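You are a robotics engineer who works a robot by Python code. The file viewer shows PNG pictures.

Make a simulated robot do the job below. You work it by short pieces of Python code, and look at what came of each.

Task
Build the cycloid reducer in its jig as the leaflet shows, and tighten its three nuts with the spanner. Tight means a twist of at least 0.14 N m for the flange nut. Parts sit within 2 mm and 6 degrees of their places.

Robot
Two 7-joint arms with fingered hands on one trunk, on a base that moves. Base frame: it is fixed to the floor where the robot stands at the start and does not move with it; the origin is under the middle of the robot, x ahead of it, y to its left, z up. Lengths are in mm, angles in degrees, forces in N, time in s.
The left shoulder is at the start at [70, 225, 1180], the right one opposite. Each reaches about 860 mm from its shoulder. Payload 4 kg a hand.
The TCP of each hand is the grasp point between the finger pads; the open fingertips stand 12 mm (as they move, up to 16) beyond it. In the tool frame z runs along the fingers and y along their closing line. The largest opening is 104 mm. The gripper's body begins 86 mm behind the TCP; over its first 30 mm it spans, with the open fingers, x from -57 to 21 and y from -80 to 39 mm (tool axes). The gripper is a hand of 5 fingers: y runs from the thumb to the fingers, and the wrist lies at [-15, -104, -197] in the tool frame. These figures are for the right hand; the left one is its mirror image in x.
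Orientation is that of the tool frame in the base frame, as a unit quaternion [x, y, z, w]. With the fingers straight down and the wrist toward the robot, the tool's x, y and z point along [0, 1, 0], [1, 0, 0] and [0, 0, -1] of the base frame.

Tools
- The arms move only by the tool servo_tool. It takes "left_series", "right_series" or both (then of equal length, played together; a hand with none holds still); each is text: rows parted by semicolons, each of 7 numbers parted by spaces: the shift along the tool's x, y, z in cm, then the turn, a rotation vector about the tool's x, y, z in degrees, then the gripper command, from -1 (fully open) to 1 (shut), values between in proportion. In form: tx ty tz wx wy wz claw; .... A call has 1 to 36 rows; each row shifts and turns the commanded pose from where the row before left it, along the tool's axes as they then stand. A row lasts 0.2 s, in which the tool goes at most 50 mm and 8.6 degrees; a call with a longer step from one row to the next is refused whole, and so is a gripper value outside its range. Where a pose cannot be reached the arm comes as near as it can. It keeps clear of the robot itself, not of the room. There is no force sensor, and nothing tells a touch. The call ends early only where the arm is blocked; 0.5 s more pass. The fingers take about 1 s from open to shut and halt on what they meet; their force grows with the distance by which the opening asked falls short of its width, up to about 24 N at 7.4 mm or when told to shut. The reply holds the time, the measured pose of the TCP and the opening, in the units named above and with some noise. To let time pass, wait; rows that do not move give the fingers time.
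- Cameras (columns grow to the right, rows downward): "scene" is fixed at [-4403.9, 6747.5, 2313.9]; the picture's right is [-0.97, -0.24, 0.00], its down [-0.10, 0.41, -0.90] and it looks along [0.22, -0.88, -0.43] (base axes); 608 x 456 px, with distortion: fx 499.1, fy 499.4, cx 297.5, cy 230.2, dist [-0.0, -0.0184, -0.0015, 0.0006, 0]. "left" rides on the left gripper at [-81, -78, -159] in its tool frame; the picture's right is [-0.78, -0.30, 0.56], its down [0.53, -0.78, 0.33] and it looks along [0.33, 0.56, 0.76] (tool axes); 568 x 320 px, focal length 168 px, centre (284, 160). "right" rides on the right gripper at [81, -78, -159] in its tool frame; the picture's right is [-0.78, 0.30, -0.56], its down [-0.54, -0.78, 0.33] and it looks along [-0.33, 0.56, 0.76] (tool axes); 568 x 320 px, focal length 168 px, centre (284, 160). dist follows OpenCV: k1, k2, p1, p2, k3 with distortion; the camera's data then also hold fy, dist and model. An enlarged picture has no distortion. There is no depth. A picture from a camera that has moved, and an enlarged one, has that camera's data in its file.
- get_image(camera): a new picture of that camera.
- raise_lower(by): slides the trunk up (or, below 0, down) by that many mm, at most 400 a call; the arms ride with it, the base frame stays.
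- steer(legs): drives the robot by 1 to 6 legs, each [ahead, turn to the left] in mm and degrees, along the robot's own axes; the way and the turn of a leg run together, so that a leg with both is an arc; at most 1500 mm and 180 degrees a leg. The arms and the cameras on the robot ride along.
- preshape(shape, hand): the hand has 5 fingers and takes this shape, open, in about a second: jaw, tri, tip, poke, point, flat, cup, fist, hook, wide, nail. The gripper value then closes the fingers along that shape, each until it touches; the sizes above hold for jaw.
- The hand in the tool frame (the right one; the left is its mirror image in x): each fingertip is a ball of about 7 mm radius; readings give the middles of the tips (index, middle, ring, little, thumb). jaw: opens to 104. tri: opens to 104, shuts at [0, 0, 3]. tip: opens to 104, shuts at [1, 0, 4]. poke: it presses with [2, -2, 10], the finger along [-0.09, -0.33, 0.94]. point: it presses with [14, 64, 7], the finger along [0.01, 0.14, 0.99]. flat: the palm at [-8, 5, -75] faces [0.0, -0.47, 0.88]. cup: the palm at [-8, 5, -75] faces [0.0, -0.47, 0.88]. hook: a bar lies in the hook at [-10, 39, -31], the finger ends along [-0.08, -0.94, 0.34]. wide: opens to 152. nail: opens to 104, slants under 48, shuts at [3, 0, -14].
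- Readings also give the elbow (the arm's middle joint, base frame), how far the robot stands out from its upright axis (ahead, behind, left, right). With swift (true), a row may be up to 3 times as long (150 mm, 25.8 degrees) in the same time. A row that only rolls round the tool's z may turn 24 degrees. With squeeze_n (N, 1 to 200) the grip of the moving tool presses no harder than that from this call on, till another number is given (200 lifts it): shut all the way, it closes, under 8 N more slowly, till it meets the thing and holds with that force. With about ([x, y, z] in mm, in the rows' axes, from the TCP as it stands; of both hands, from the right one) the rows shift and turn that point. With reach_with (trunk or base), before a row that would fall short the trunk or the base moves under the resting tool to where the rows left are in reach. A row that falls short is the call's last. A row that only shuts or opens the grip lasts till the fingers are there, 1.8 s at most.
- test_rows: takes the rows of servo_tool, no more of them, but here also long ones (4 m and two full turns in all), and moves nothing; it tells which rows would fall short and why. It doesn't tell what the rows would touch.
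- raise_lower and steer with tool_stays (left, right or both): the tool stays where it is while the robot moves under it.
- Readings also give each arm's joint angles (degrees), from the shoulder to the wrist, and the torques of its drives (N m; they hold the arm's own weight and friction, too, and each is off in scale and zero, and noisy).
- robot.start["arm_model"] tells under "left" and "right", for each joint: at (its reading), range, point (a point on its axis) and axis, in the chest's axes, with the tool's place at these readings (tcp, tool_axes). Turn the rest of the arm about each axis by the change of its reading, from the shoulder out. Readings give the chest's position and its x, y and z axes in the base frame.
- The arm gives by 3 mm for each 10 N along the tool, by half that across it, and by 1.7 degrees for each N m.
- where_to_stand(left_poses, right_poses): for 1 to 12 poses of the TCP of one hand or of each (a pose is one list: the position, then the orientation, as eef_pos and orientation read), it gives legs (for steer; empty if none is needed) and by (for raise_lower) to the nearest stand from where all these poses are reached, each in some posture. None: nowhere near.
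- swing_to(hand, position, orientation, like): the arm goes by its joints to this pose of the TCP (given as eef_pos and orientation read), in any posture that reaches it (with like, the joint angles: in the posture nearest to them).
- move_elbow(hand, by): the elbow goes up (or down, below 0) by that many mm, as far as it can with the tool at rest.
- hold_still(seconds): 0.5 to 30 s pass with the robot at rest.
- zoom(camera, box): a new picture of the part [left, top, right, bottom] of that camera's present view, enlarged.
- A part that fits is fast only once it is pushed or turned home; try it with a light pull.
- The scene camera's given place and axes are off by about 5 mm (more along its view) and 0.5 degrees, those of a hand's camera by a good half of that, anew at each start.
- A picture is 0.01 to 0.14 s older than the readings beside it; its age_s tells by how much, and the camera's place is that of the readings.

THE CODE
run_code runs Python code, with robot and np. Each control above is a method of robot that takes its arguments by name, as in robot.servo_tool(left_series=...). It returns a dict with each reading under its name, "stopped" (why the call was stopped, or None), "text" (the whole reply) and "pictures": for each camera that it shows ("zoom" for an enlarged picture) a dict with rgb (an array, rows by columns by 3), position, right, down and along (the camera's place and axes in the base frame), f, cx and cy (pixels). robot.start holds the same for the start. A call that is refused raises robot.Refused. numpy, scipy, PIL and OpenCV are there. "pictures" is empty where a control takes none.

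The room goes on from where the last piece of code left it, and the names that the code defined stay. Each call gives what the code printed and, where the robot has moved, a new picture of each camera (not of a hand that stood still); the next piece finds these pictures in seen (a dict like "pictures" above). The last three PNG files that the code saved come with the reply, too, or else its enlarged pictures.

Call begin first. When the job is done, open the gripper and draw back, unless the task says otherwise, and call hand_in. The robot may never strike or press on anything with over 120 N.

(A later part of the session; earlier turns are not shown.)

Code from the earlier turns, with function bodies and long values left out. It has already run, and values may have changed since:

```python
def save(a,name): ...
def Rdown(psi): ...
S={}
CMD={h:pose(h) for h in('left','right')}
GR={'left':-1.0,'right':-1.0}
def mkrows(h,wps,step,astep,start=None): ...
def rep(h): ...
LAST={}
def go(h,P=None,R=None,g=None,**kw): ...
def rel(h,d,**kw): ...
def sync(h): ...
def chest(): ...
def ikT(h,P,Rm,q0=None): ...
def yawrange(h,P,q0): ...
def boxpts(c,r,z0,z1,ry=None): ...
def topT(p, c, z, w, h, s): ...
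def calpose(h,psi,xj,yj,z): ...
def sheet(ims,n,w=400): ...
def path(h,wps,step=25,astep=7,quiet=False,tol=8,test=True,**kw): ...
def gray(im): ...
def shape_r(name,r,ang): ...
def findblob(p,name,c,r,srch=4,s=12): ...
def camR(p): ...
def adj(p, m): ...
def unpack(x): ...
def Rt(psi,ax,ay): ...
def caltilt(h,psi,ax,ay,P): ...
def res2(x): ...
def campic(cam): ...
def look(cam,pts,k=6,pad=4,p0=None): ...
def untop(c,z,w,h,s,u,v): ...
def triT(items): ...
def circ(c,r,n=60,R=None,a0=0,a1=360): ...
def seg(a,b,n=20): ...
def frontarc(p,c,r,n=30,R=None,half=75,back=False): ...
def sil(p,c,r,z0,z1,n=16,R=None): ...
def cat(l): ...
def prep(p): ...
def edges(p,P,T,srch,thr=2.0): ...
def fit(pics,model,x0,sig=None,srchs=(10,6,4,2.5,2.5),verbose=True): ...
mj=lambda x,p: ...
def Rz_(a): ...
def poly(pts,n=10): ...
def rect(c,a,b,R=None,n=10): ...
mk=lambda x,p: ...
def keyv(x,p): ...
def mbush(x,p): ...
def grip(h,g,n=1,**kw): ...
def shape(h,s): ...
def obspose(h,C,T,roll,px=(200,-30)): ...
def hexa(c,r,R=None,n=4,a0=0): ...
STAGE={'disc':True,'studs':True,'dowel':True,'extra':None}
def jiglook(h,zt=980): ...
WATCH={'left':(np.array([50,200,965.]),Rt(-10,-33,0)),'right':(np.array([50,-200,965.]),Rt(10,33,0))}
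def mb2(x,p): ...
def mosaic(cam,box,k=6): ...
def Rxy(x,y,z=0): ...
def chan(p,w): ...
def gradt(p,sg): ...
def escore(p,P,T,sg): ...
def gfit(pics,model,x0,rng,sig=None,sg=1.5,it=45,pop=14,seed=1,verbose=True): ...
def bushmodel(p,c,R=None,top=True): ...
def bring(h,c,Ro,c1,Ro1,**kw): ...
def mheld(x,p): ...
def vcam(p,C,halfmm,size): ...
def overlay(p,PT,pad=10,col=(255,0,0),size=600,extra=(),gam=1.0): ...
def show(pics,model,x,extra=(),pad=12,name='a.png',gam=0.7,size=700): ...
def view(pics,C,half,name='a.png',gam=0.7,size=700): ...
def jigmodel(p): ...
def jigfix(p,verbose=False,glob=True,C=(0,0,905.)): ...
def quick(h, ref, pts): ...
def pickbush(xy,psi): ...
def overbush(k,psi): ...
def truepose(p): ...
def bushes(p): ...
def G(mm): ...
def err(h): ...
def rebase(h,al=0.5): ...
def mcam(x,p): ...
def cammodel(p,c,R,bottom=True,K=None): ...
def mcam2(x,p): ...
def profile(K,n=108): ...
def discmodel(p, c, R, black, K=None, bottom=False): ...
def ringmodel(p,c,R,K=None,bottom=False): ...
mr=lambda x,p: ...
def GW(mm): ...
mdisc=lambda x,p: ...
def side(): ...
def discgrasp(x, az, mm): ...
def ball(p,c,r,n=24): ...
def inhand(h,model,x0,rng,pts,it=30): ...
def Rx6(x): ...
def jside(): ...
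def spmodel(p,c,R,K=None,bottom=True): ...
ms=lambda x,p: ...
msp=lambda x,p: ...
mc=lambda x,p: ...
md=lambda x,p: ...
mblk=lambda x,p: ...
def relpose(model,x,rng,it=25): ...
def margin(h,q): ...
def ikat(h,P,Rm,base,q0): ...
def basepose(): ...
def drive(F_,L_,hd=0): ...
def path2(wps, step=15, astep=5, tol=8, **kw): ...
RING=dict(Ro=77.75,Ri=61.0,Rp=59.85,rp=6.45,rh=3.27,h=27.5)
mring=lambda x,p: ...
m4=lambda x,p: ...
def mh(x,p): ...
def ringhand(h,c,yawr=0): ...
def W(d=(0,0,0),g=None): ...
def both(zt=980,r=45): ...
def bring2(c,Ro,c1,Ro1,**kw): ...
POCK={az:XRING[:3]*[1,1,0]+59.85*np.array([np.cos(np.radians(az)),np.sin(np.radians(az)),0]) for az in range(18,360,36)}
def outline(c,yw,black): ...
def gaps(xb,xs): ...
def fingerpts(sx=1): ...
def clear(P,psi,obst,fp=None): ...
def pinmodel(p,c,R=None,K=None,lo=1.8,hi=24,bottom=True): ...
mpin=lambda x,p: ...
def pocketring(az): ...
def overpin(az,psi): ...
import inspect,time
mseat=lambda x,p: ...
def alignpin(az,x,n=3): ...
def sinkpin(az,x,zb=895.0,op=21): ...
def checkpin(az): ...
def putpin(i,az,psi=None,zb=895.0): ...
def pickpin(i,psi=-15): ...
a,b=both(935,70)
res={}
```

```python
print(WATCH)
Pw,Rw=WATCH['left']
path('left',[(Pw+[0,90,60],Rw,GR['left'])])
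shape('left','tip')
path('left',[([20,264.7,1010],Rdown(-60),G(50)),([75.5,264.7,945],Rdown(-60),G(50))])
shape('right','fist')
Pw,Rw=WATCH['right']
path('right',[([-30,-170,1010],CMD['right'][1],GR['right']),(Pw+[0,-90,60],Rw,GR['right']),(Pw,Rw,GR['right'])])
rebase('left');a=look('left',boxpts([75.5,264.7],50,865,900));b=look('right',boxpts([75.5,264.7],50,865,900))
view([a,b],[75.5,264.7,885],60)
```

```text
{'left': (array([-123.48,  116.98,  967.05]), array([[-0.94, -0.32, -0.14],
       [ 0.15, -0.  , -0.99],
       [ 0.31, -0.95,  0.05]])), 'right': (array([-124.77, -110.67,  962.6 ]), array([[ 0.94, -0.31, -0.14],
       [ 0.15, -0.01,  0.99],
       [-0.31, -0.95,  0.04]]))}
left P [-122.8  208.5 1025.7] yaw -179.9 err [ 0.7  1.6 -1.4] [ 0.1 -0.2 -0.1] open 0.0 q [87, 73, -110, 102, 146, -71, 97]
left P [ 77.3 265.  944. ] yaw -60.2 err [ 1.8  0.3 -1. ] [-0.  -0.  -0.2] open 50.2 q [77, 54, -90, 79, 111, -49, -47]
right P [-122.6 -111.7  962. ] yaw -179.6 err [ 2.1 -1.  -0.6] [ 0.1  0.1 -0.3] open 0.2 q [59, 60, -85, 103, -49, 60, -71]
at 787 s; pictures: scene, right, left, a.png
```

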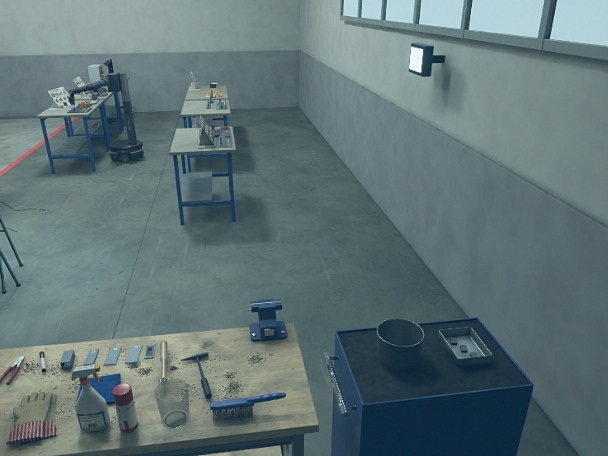

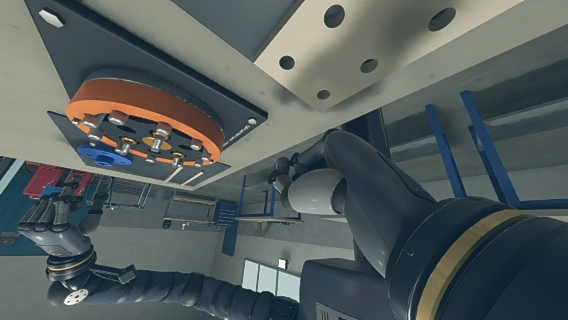

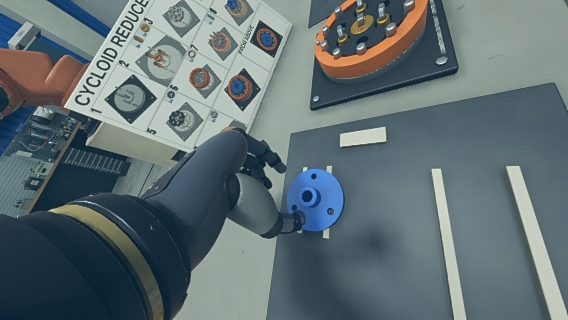

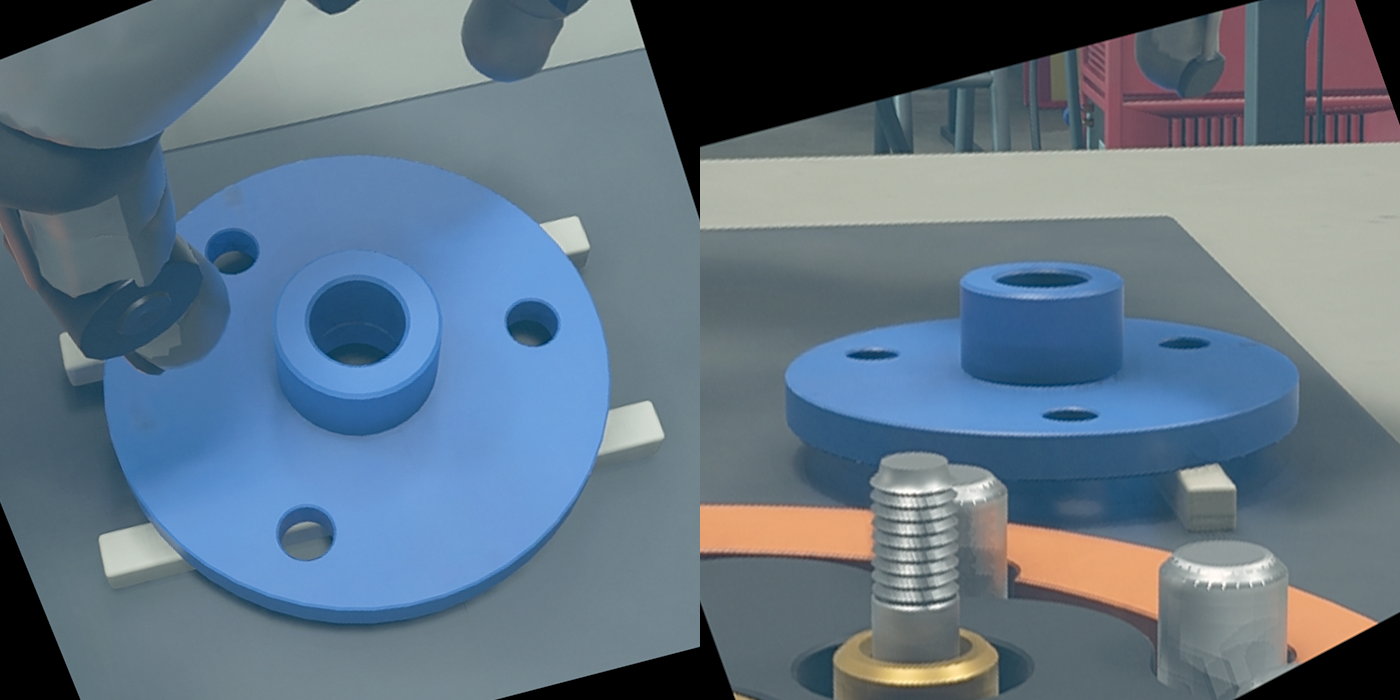

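```python
FL=dict(R=43.8,rh=4.7,hub=14.0,ht=13.3,hi=8.3,hh=16.0,t=8.0)
def flmodel(p,c,R=None,K=None,hub=True):
    K=FL if K is None else K;R=np.eye(3) if R is None else R;c=np.asarray(c,float);ax=R[:,2]
    l=[circ(c,K['R'],50,R)]+[circ(c+R@Rz_(az)@[32,0,0],K['rh'],16,R) for az in(30,150,270)]
    l.append(frontarc(p,c-ax*(K['t']-0.5),44.0,24,R,half=70))
    if hub:l+=[circ(c+ax*K['hh'],K['hi'],20,R),frontarc(p,c+ax*K['hh'],K['ht'],14,R,back=True,half=85),sil(p,c,K['hub'],1,14,6,R)]
    return cat(l)
mfl=lambda x,p:flmodel(p,x[:3],Rxy(x[3],x[4],x[5]))
def m(x,p):
    K=dict(FL);K.update(R=x[3],rh=x[4],hh=x[5],hi=x[6],ht=x[7],hub=x[8]);return flmodel(p,[x[0],x[1],881.2],Rz_(x[2]),K)
x=gfit([a],m,[75.5,264.7,0,43.8,4.7,16,8.3,13.3,14],[3,3,3,1,.6,2,.7,.7,.6],it=50)
show([a],m,x,size=900)
print(truepose(a))
```

```text
global [ 74.45 263.78  -0.14  43.77   4.69  15.69   8.14  13.55  13.8 ] score 0.82
fit [ 74.4  263.84  -0.27  43.8    4.67  15.58   7.93  13.52  13.96] inl 141/168 med 0.30
(array([ 77.09, 263.91, 944.38]), array([[ 0.87,  0.5 , -0.  ],
       [ 0.5 , -0.87, -0.  ],
       [-0.  ,  0.  , -1.  ]]))
at 787 s; pictures: a.png
```

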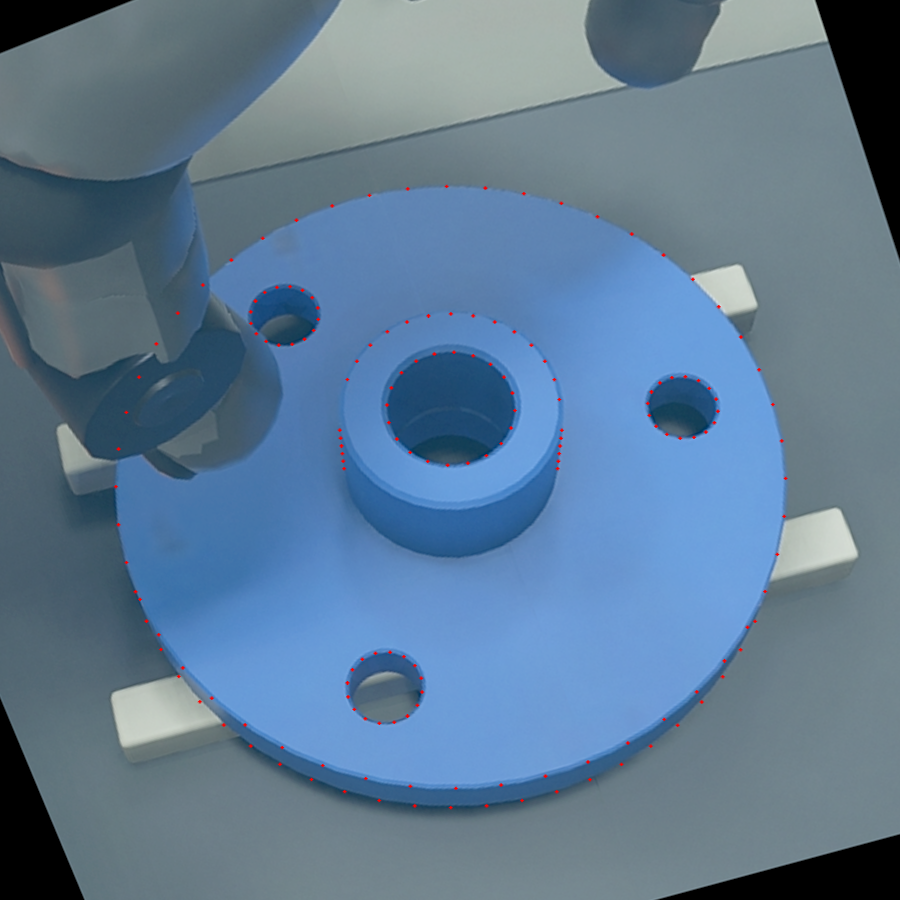

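```python
FL.update(R=43.8,rh=4.67,hh=15.7,hi=7.95,ht=13.5,hub=13.98)
c=np.array([x[0],x[1],881.2]);Pt,Rt_=truepose(a)
grip('left',G(44));ft=np.array(S['left_fingertips']);print(ft)
P=CMD['left'][0]+(c+[0,0,14.3]-Rt_@[-0.7,0,0]-Pt)
path('left',[(P+[0,0,20],Rdown(-60),G(44)),(P,Rdown(-60),G(44))],step=6)
a=look('left',boxpts(c,50,865,900));b=look('right',boxpts(c,50,865,920))
x=gfit([a],mfl,[*c,0,0,0],[3,3,3,1,1,1],it=25);Pt,Rt_=truepose(a);print('flange in tool',Rt_.T@(x[:3]-Pt));print(np.array(S['left_fingertips']))
view([a,b],c+[0,0,10],45)
```

```text
[[ -0.3  28.3   4.1]
 [  9.5  -4.4 -47.9]
 [ 25.1  -7.6 -55.6]
 [ 36.9  -8.4 -62.2]
 [  0.8 -29.6   2.8]]
left P [ 75.7 265.5 894.8] yaw -60.2 err [ 1.5  0.9 -1. ] [-0.  -0.  -0.2] open 43.9 q [71, 52, -90, 76, 112, -46, -51]
global [ 76.23 264.   881.38  -0.48  -0.33  -0.13] score 0.68
fit [ 76.06 264.1  881.58  -0.21  -0.54  -0.02] inl 114/168 med 0.40
flange in tool [-0.23  0.64 14.52]
[[ -0.1  28.9   4.5]
 [  9.5  -4.4 -47.9]
 [ 25.1  -7.6 -55.6]
 [ 36.9  -8.4 -62.2]
 [  0.8 -29.6   2.8]]
at 791 s; pictures: scene, left, a.png
```

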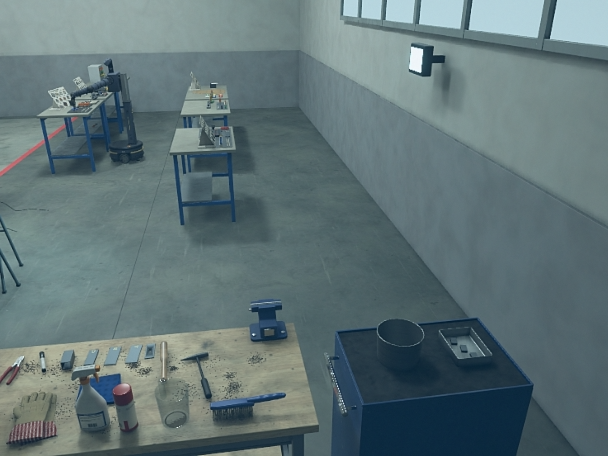

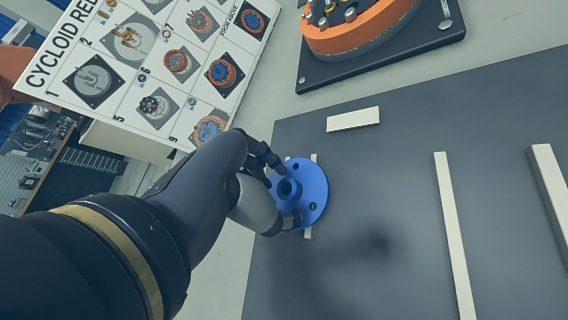

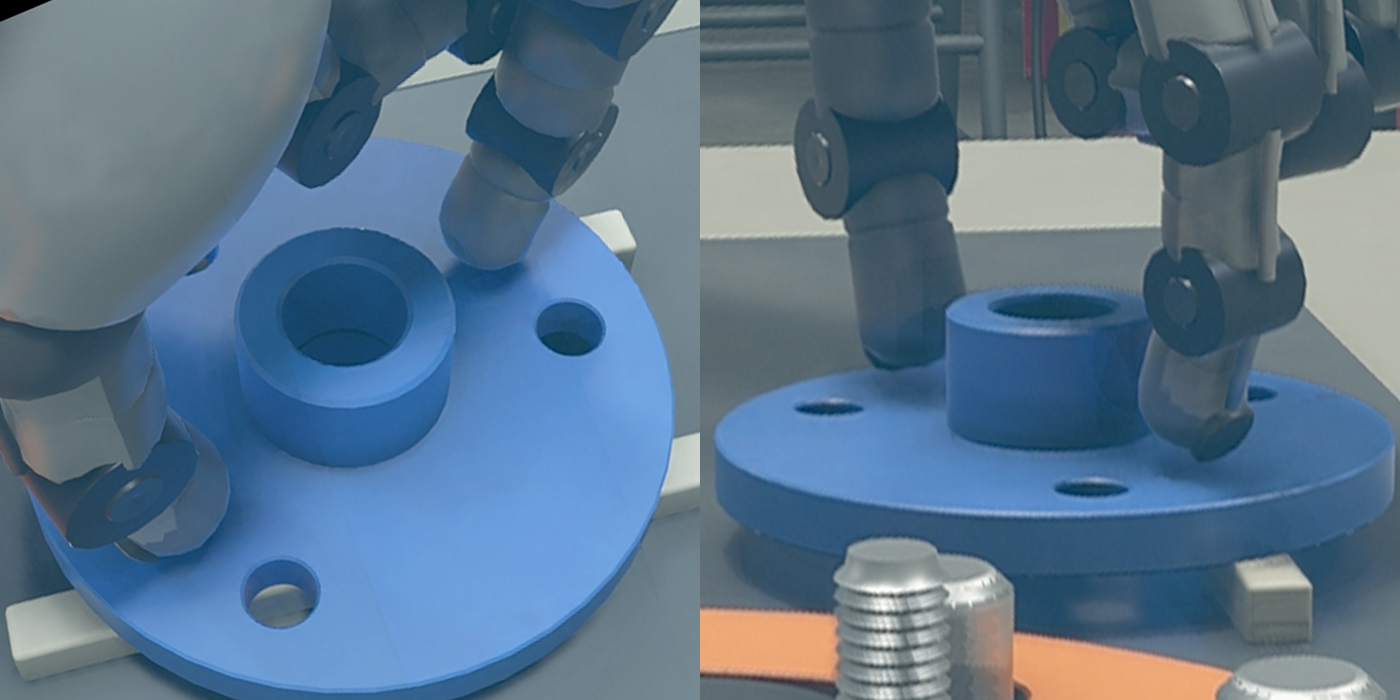

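```python
rel('left',[0,0,-0.7],quiet=True)
for mm in(36,30):grip('left',G(mm))
grip('left',1,2,squeeze_n=13)
rel('left',[0,0,12],step=3)
print(np.array(S['left_fingertips']))
a=look('left',boxpts(c,50,865,915));b=look('right',boxpts(c,50,865,930))
x=gfit([a],mfl,[*(c+[1,0,12]),0,0,0],[4,4,6,6,6,4],it=45);Pt,Rt_=truepose(a);print('flange in tool',Rt_.T@(x[:3]-Pt))
view([a,b],c+[0,0,15],50)
```

```text
left P [ 74.5 266.3 905.8] yaw -60.2 err [ 0.3  1.7 -1.3] [-0.  -0.  -0.2] open 18.2 q [73, 53, -91, 77, 112, -46, -50]
[[  0.2  16.8   4.2]
 [  8.   -3.1 -58.5]
 [ 24.6  -4.9 -65.2]
 [ 36.9  -6.6 -69.8]
 [ -0.3 -17.9   3.3]]
global [ 73.06 266.06 890.61   1.03  -0.33   1.97] score 0.66
fit [ 72.95 266.07 890.49   0.67  -0.13   1.99] inl 110/168 med 0.44
flange in tool [-0.64 -0.71 15.1 ]
at 796 s; pictures: scene, left, a.png
```

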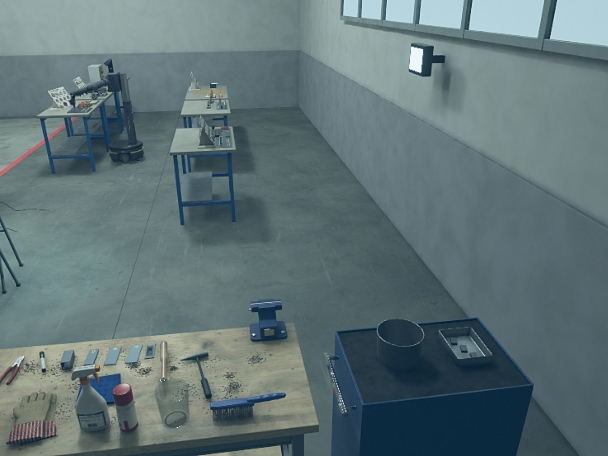

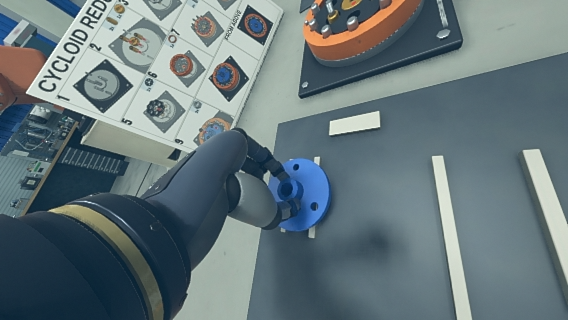

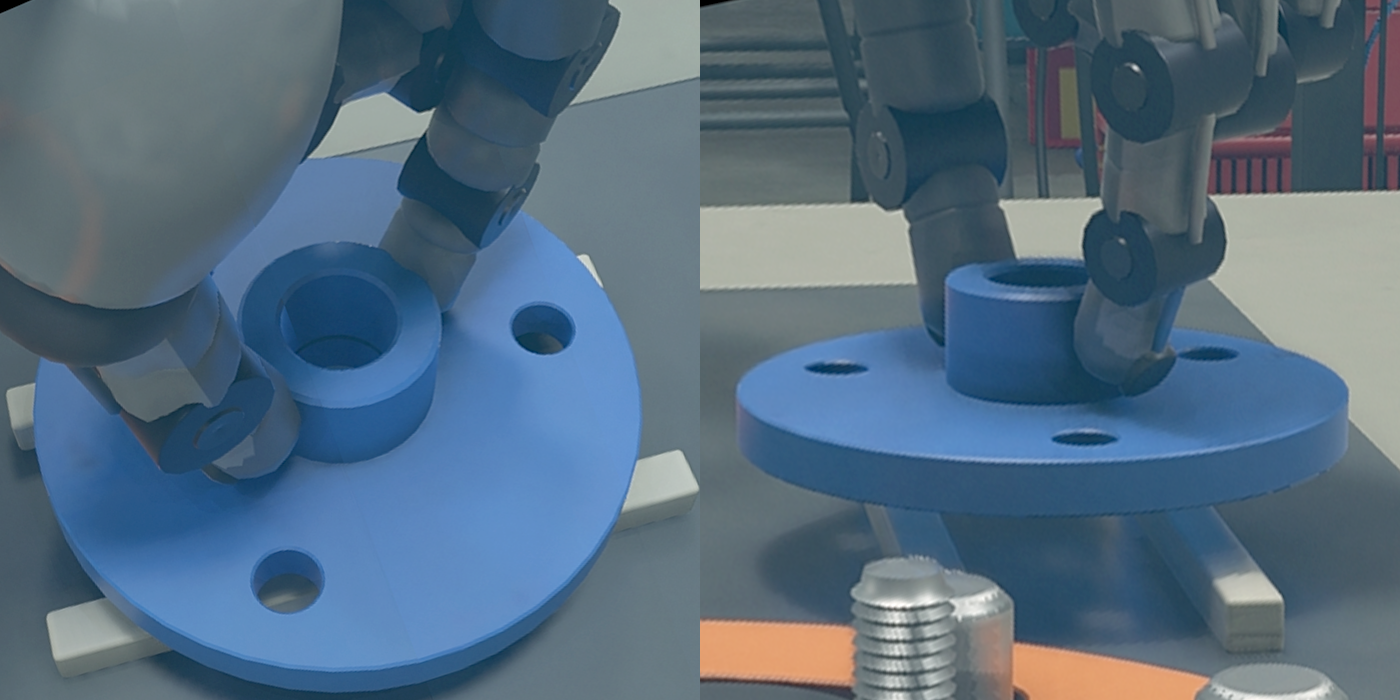

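```python
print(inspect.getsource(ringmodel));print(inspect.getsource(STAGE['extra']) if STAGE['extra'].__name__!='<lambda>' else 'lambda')
P=CMD['left'][0]
path('left',[([P[0],P[1],978],Rdown(-62),1),([0,0,978],Rdown(-62),1),([0,0,963],Rdown(-62),1)],step=12)
rebase('left')
a,b=both(975,66)
Pt,Rt_=truepose(a);c0=Pt+Rt_@[-0.6,-0.7,15.1]
x=gfit([a,b],mfl,[*c0,0,0,0],[3,3,3,4,4,4],it=45);print('flange in tool',Rt_.T@(x[:3]-Pt))
show([a,b],mfl,x,pad=25)
```

```text
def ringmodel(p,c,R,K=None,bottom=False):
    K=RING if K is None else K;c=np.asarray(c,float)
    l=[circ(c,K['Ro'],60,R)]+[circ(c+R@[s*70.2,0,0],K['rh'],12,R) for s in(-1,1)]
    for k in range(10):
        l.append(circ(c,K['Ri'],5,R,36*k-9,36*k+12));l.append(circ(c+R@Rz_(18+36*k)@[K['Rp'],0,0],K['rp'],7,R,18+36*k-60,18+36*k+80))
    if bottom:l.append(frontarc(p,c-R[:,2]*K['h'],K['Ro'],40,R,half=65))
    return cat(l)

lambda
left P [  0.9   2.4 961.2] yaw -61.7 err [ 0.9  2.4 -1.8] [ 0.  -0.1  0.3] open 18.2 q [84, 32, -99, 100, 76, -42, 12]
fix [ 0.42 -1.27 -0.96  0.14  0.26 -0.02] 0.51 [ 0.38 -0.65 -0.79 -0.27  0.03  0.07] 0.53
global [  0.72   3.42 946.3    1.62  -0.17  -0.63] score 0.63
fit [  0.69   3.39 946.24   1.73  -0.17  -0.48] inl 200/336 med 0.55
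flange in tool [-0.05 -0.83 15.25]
at 803 s; pictures: scene, left, a.png
```

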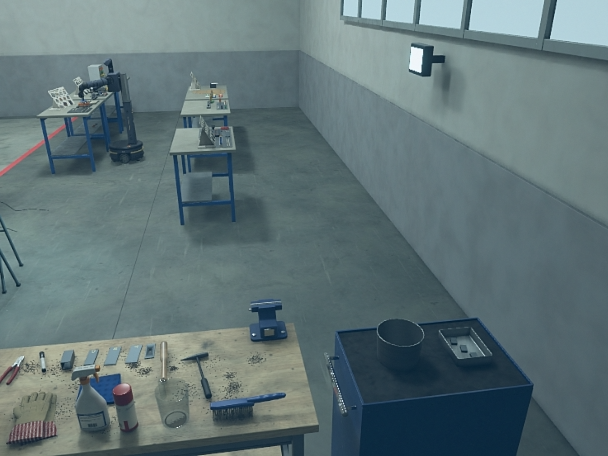

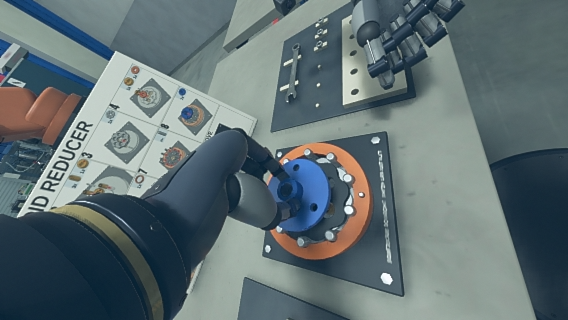

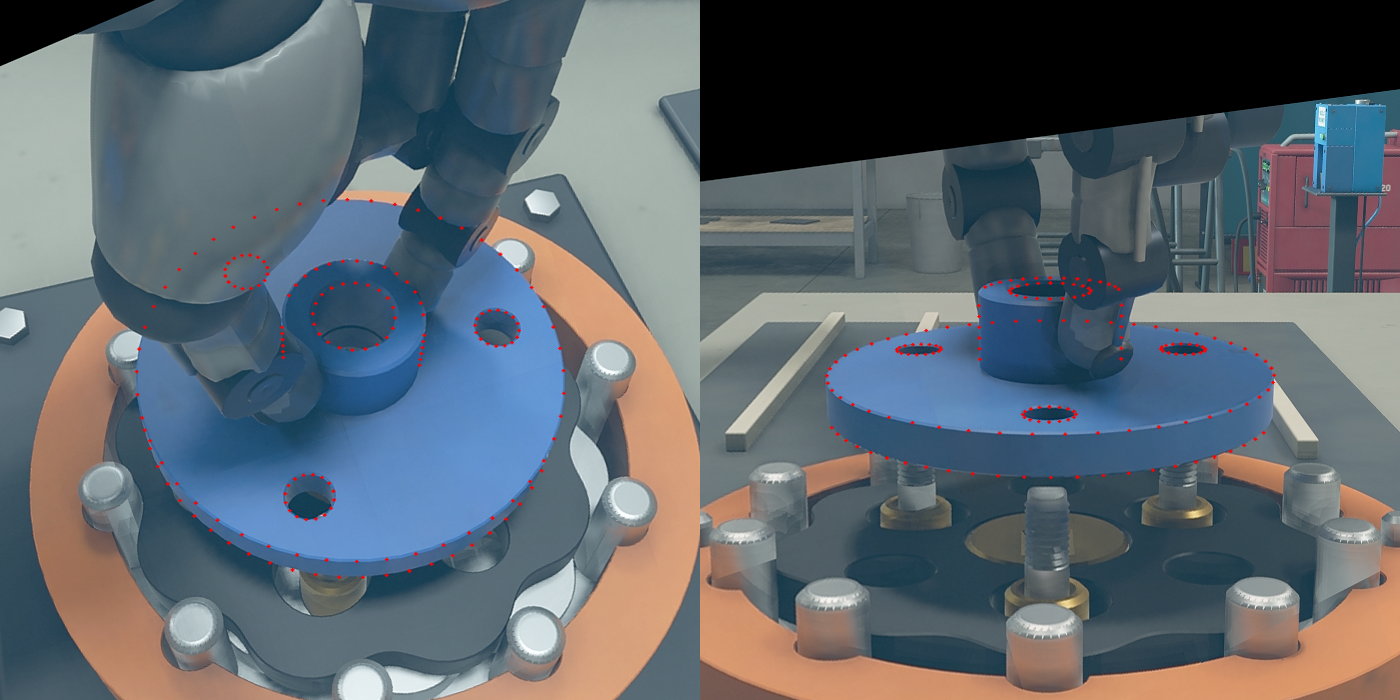

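```python
PINXY={az:res[az][:2].copy() for az in res}
print(RING)
def jigextra(p):
    c=np.array([-0.1,-0.1,911.05]);l=[circ(c,RING['Ro'],70),frontarc(p,c-[0,0,RING['h']],RING['Ro'],30,half=65)]
    for az,xy in PINXY.items():
        cc=np.array([*xy,885.2]);l+=[sil(p,cc,5.97,28,33,2),circ(cc+[0,0,36],4.55,8),frontarc(p,cc+[0,0,34.5],5.97,5,back=True,half=80)]
    return cat(l)
STAGE['extra']=jigextra
bring('left',x[:3],Rxy(*x[3:]),[0,0,943],np.eye(3),step=3,astep=2)
a,b=both(975,66)
x=gfit([a,b],mfl,[0,0,943,0,0,0],[3,3,3,3,3,3],it=45)
save(sheet([overlay(q,mfl(x,q),pad=5,size=800,gam=.7,extra=[jigmodel(q)]) for q in(a,b)],2,800),'a.png')
```

```text
{'Ro': 77.75, 'Ri': 61.0, 'Rp': 59.85, 'rp': 6.45, 'rh': 3.27, 'h': np.float64(25.337957811130334)}
left P [ -1.1  -1.2 957.7] yaw -61.2 err [-0.7 -0.3 -1.8] [0.2 0.2 0.2] open 18.3 q [83, 32, -99, 100, 75, -41, 12]
fix [ 0.59  0.62  0.54  0.05 -0.04  0.02] 0.56 [ 0.22 -0.56 -0.71 -0.16 -0.02  0.02] 0.50
global [ -1.24  -0.41 942.85   0.09   0.8    2.34] score 0.63
fit [ -1.35  -0.43 942.83   0.07   0.78   2.17] inl 181/336 med 0.58
at 804 s; pictures: scene, left, a.png
```

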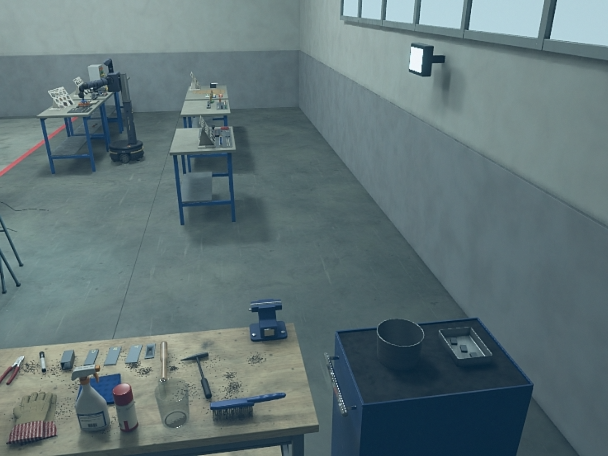

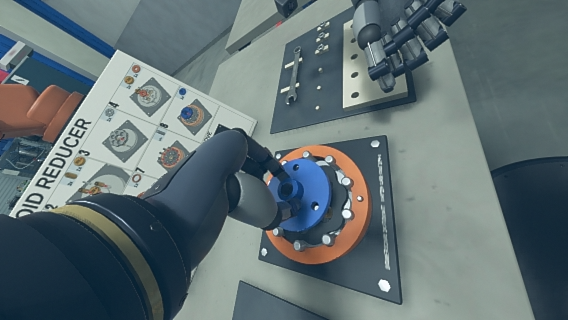

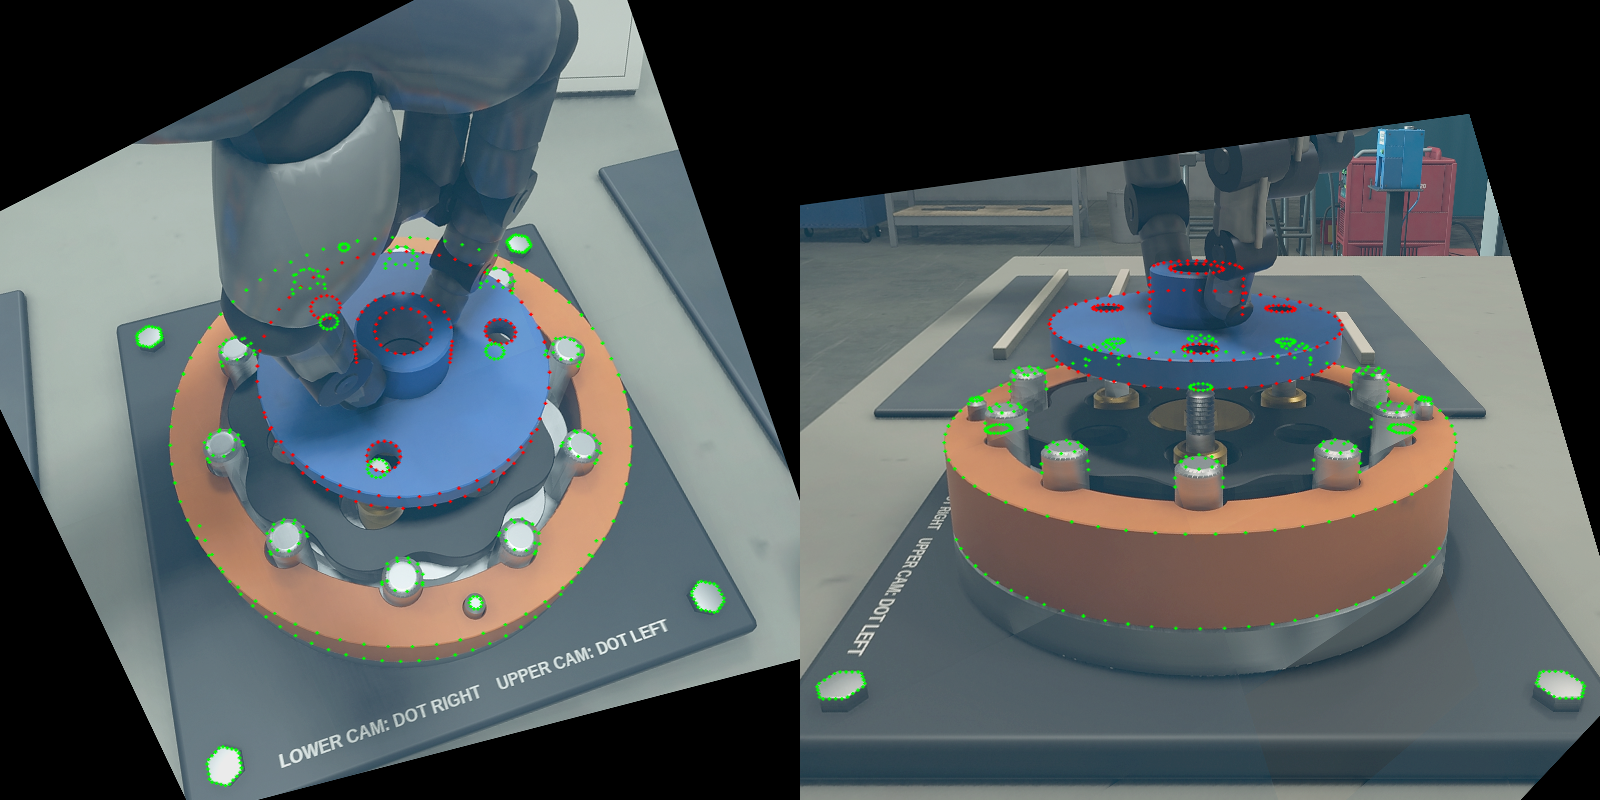

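```python
for q in(a,b):
    xx=fit([q],mfl,x,sig=[1,1,1,1,1,3],srchs=(5,3,2))
show([a,b],mfl,x,pad=2,size=900)
```

```text
fit [ -1.08  -0.47 942.68   0.14  -0.02   2.04] inl 114/168 med 0.47
fit [ -1.25  -0.4  942.79   0.18   0.88   2.64] inl 86/168 med 0.90
at 804 s; pictures: a.png
```

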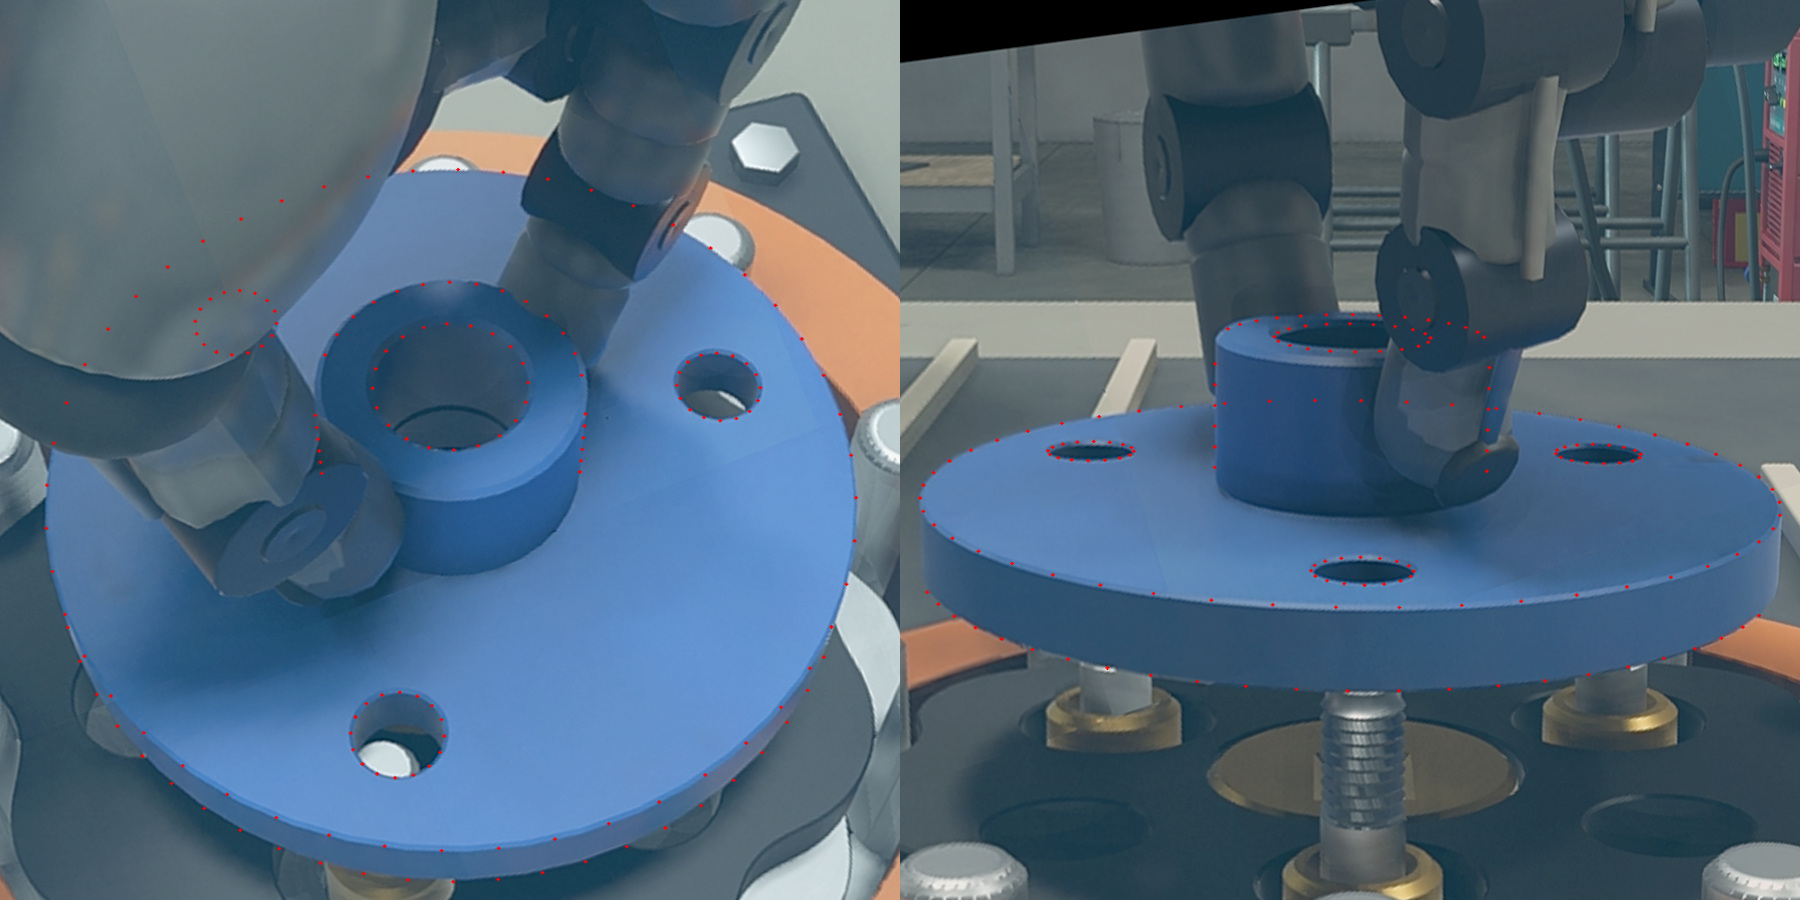

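```python
Pt,Rt_=truepose(a);print('flange in tool',Rt_.T@(x[:3]-Pt),np.array(S['left_fingertips'])[[0,4]])
bring('left',[-1.25,-0.42,942.8],Rxy(0.1,0.6,2.2),[0,0,941.8],np.eye(3),step=3,astep=2)
a,b=both(975,66)
x=gfit([a,b],mfl,[0,0,942,0,0,0],[3,3,3,3,3,4],it=45)
Pt,Rt_=truepose(a);print('flange in tool',Rt_.T@(x[:3]-Pt),np.array(S['left_fingertips'])[[0,4]])
```

```text
flange in tool [-0.91 -1.01 14.91] [[  0.2  16.8   4.2]
 [ -1.2 -17.7   3.4]]
left P [  1.1   1.1 957.1] yaw -63.9 err [ 0.4  1.5 -1.4] [-0.   0.  -0.3] open 18.3 q [83, 33, -99, 100, 78, -40, 7]
fix [ 0.26 -0.19 -1.2  -0.16 -0.04  0.28] 0.59 [ 0.27 -0.65 -0.71 -0.14  0.    0.04] 0.49
global [  0.45   0.42 941.98  -0.29  -0.27   0.29] score 0.63
fit [  0.39   0.46 941.91  -0.01  -0.33   0.25] inl 194/336 med 0.66
flange in tool [-1.   -1.09 14.65] [[  0.2  16.8   4.2]
 [ -1.2 -17.7   3.4]]
at 804 s; pictures: scene, 3916_zoom.png, 3917_zoom.png, 3918_zoom.png
```

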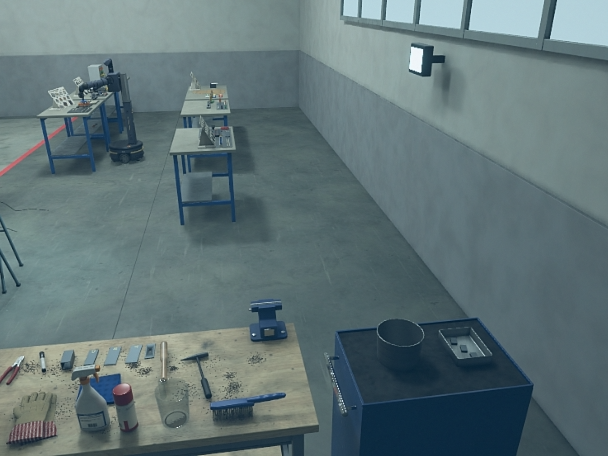

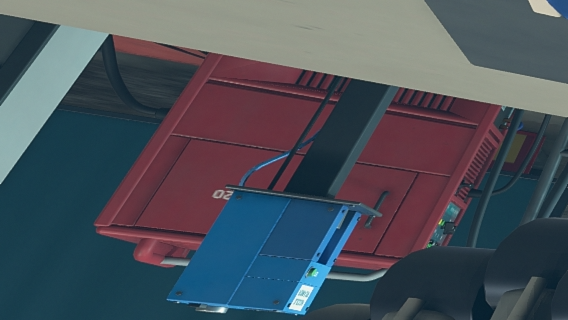

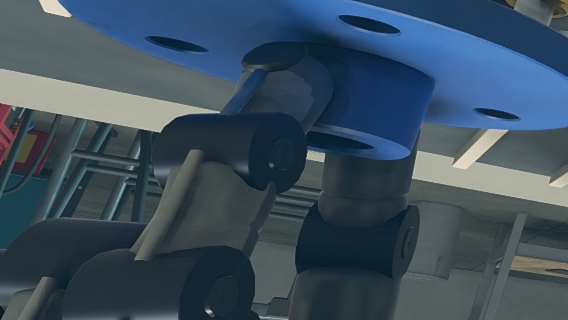

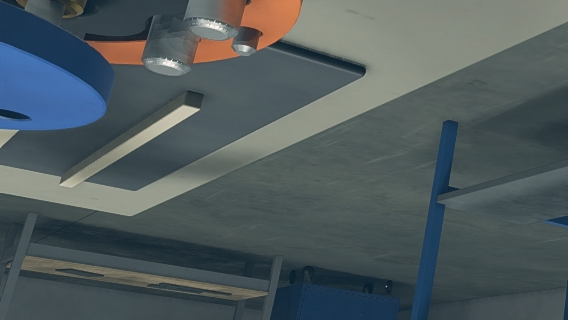

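```python
rel('left',[-0.35,-0.4,-2],step=2)
for dz in(-3,-3,-4):
    rel('left',[0,0,dz],step=1.5)
    if err('left')[0][2]>0.8:break
a,b=both(965,66)
x=gfit([a,b],mfl,[0,0,932,0,0,0],[3,3,6,4,4,4],it=45)
show([a,b],mfl,x,pad=10,size=800)
```

```text
left P [  0.7  -0.9 954.4] yaw -63.9 err [ 0.4 -0.1 -2.1] [ 0.1  0.  -0.3] open 18.3 q [83, 33, -99, 100, 77, -40, 7]
left P [  1.7  -1.2 953.6] yaw -63.7 err [ 1.3 -0.4  0.1] [ 0.1 -0.1 -0.1] open 18.7 q [82, 33, -99, 100, 77, -40, 8]
left P [  0.8  -1.1 950.1] yaw -63.9 err [ 0.5 -0.3 -0.4] [ 0.2  0.  -0.3] open 18.7 q [82, 32, -99, 99, 77, -39, 7]
left P [  2.4  -0.8 944.2] yaw -63.9 err [ 2.1  0.  -2.3] [ 0.2  0.  -0.3] open 18.7 q [82, 32, -99, 99, 76, -39, 7]
fix [-0.23  0.39 -1.16  0.05 -0.    0.08] 0.61 [ 0.23 -0.55 -0.61 -0.15 -0.01  0.02] 0.59
global [  0.64  -0.37 930.31   0.01   0.68  -0.45] score 0.60
fit [  0.56  -0.32 930.3    0.06   0.61  -0.75] inl 190/336 med 0.51
at 808 s; pictures: scene, left, a.png
```

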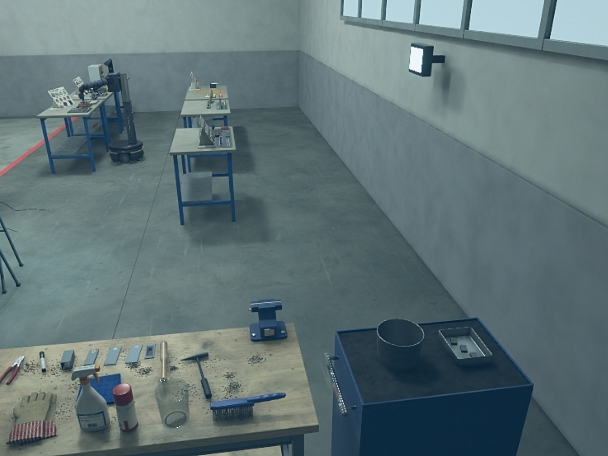

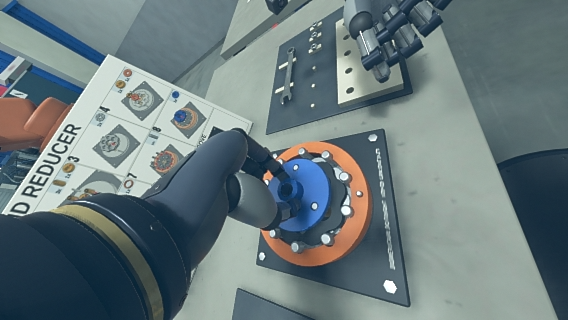

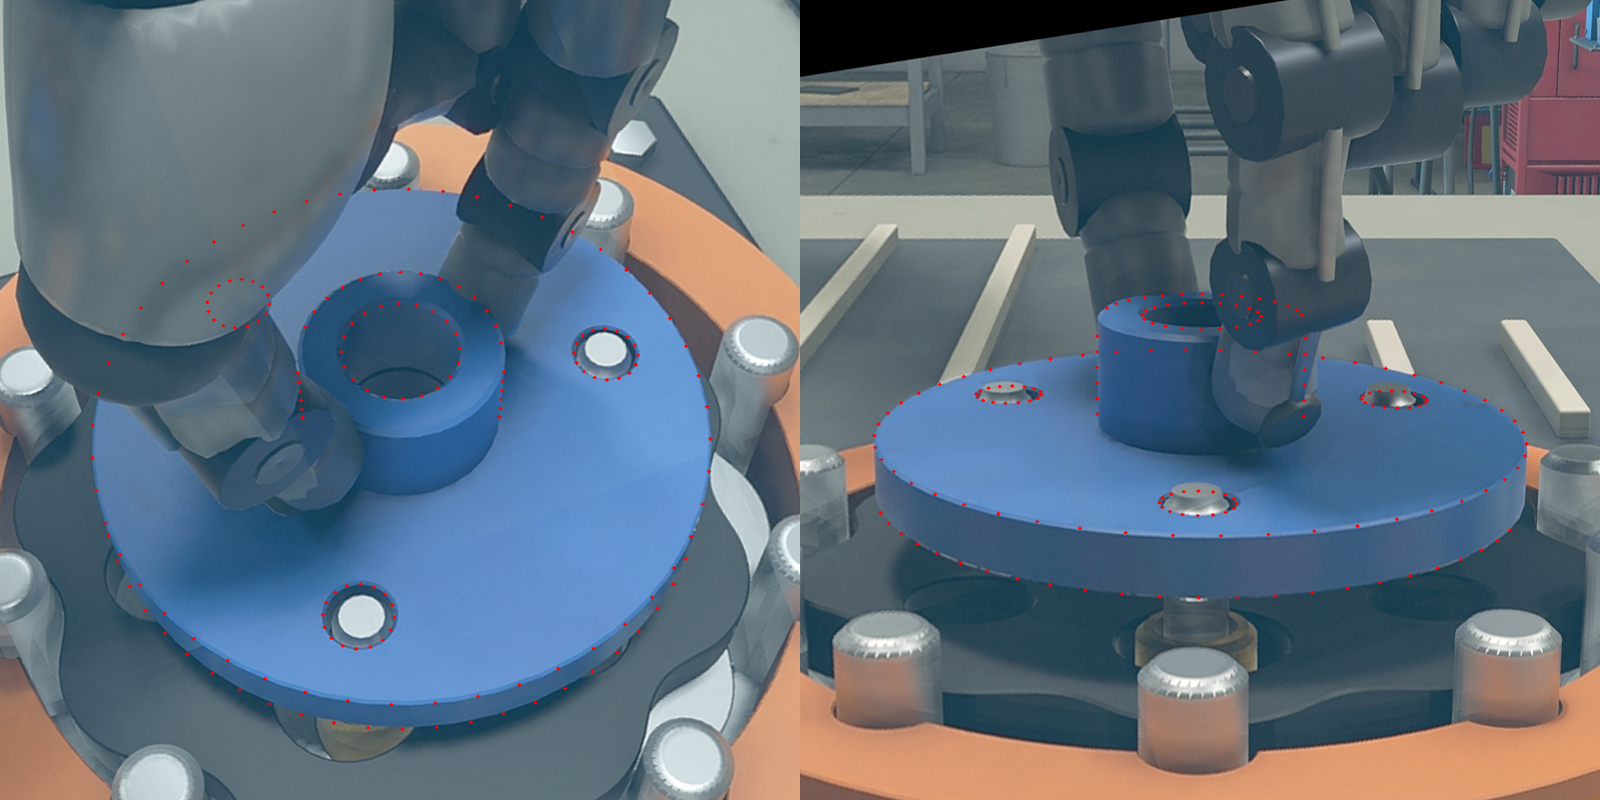

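```python
rel('left',[-0.4,0.2,-4],step=1.5)
rel('left',[0,0,-4.3],step=1.5)
for mm in(26,32,38):grip('left',G(mm))
rel('left',[0,0,20],step=5,quiet=True);rel('left',[0,0,25])
a,b=both(945,66)
x=gfit([a,b],mfl,[0,0,923,0,0,0],[2,2,4,3,3,3],it=35)
show([a,b],mfl,x,pad=25,size=800)
```

```text
left P [  0.6  -0.1 940.8] yaw -63.9 err [ 0.7  0.6 -1.7] [ 0.1  0.  -0.3] open 18.7 q [81, 32, -99, 99, 76, -39, 7]
left P [  0.2   1.  937.1] yaw -63.9 err [ 0.3  1.6 -1.1] [ 0.2  0.  -0.3] open 18.7 q [81, 32, -100, 98, 76, -38, 7]
left P [  1.3  -0.6 982.3] yaw -63.9 err [ 1.3 -0.  -0.9] [ 0.1  0.  -0.3] open 36.3 q [85, 33, -97, 101, 79, -42, 8]
fix [ 0.06  0.6  -0.65  0.05 -0.04  0.04] 0.66 [ 0.02 -0.63 -0.47 -0.11 -0.02  0.04] 0.65
global [  0.08  -0.08 922.21   0.02  -0.07  -1.52] score 0.65
fit [ -0.01  -0.02 922.25  -0.04  -0.12  -1.5 ] inl 228/336 med 0.51
at 814 s; pictures: scene, left, a.png
```

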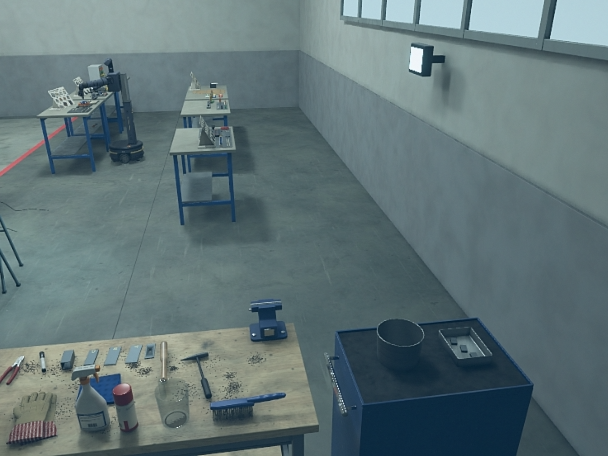

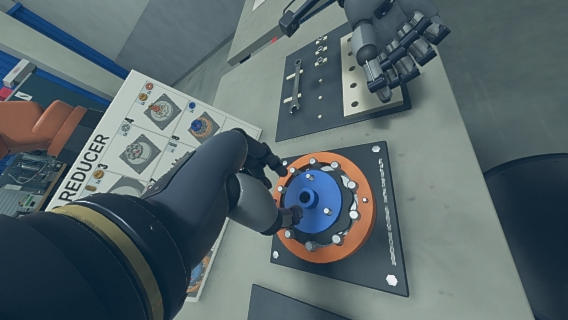

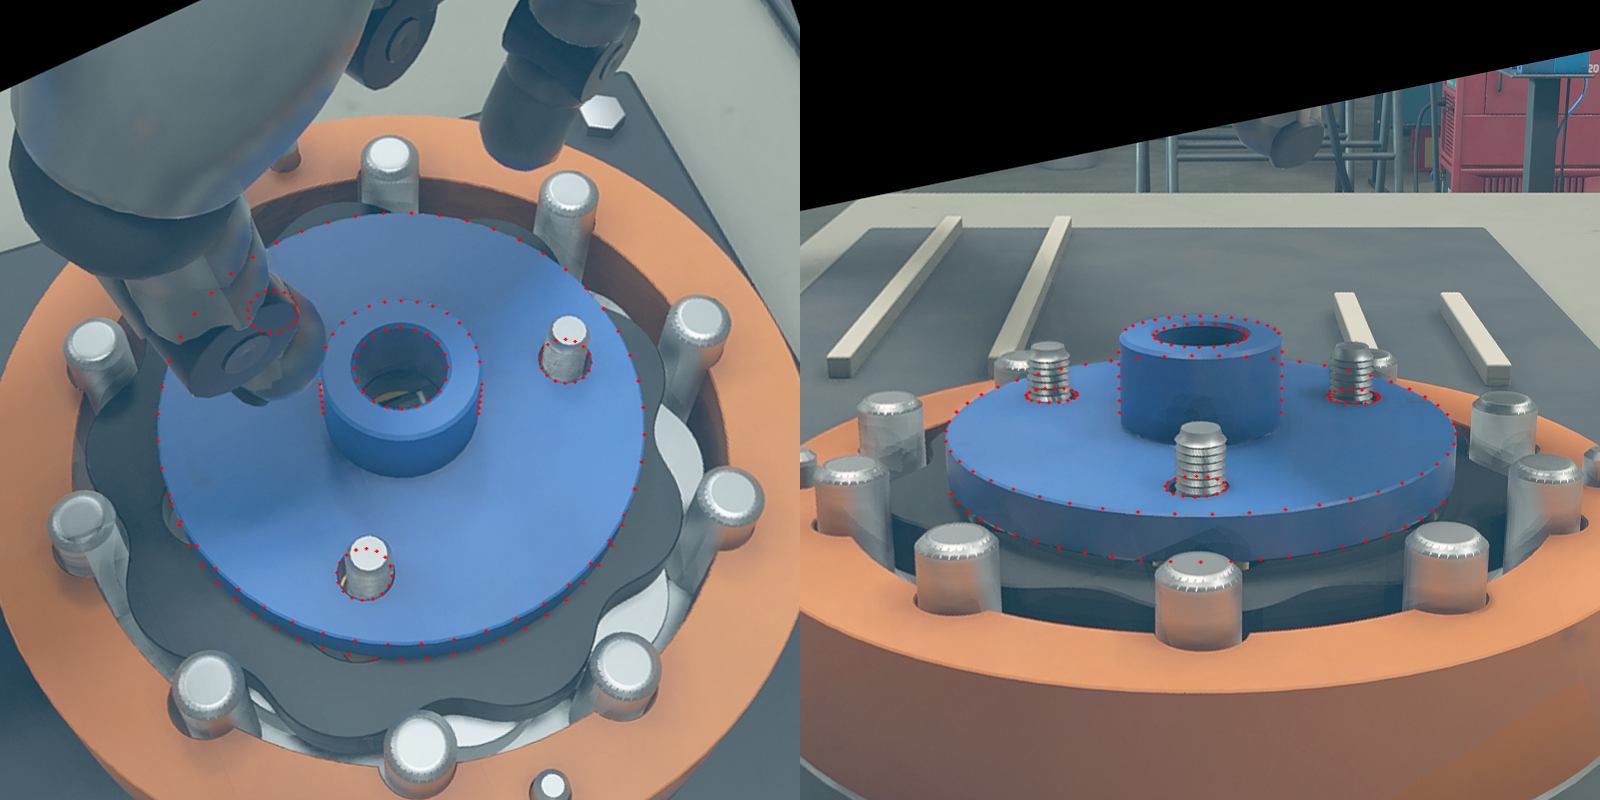

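```python
FLX=x.copy()
path('left',[([-20,60,1020],Rdown(-20),G(40)),([-30,170,1040],Rdown(25),G(40))])
Lp=np.array([[178,-198,862],[286,202,862],[250,-217,1131],[360,183,1131]])
a=look('left',[[230,0,865],[286,202,865],[178,-198,865],[260,-10,960],[316,194,960],[208,-206,960]])
view([a],[250,20,915],190,size=1400,gam=0.8)
```

```text
left P [ -27.6  169.3 1041.5] yaw 24.6 err [ 2.4 -0.7  1.5] [-0.1  0.1 -0.4] open 38.4 q [90, 46, -94, 125, 52, -96, 104]
at 817 s; pictures: scene, left, a.png
```

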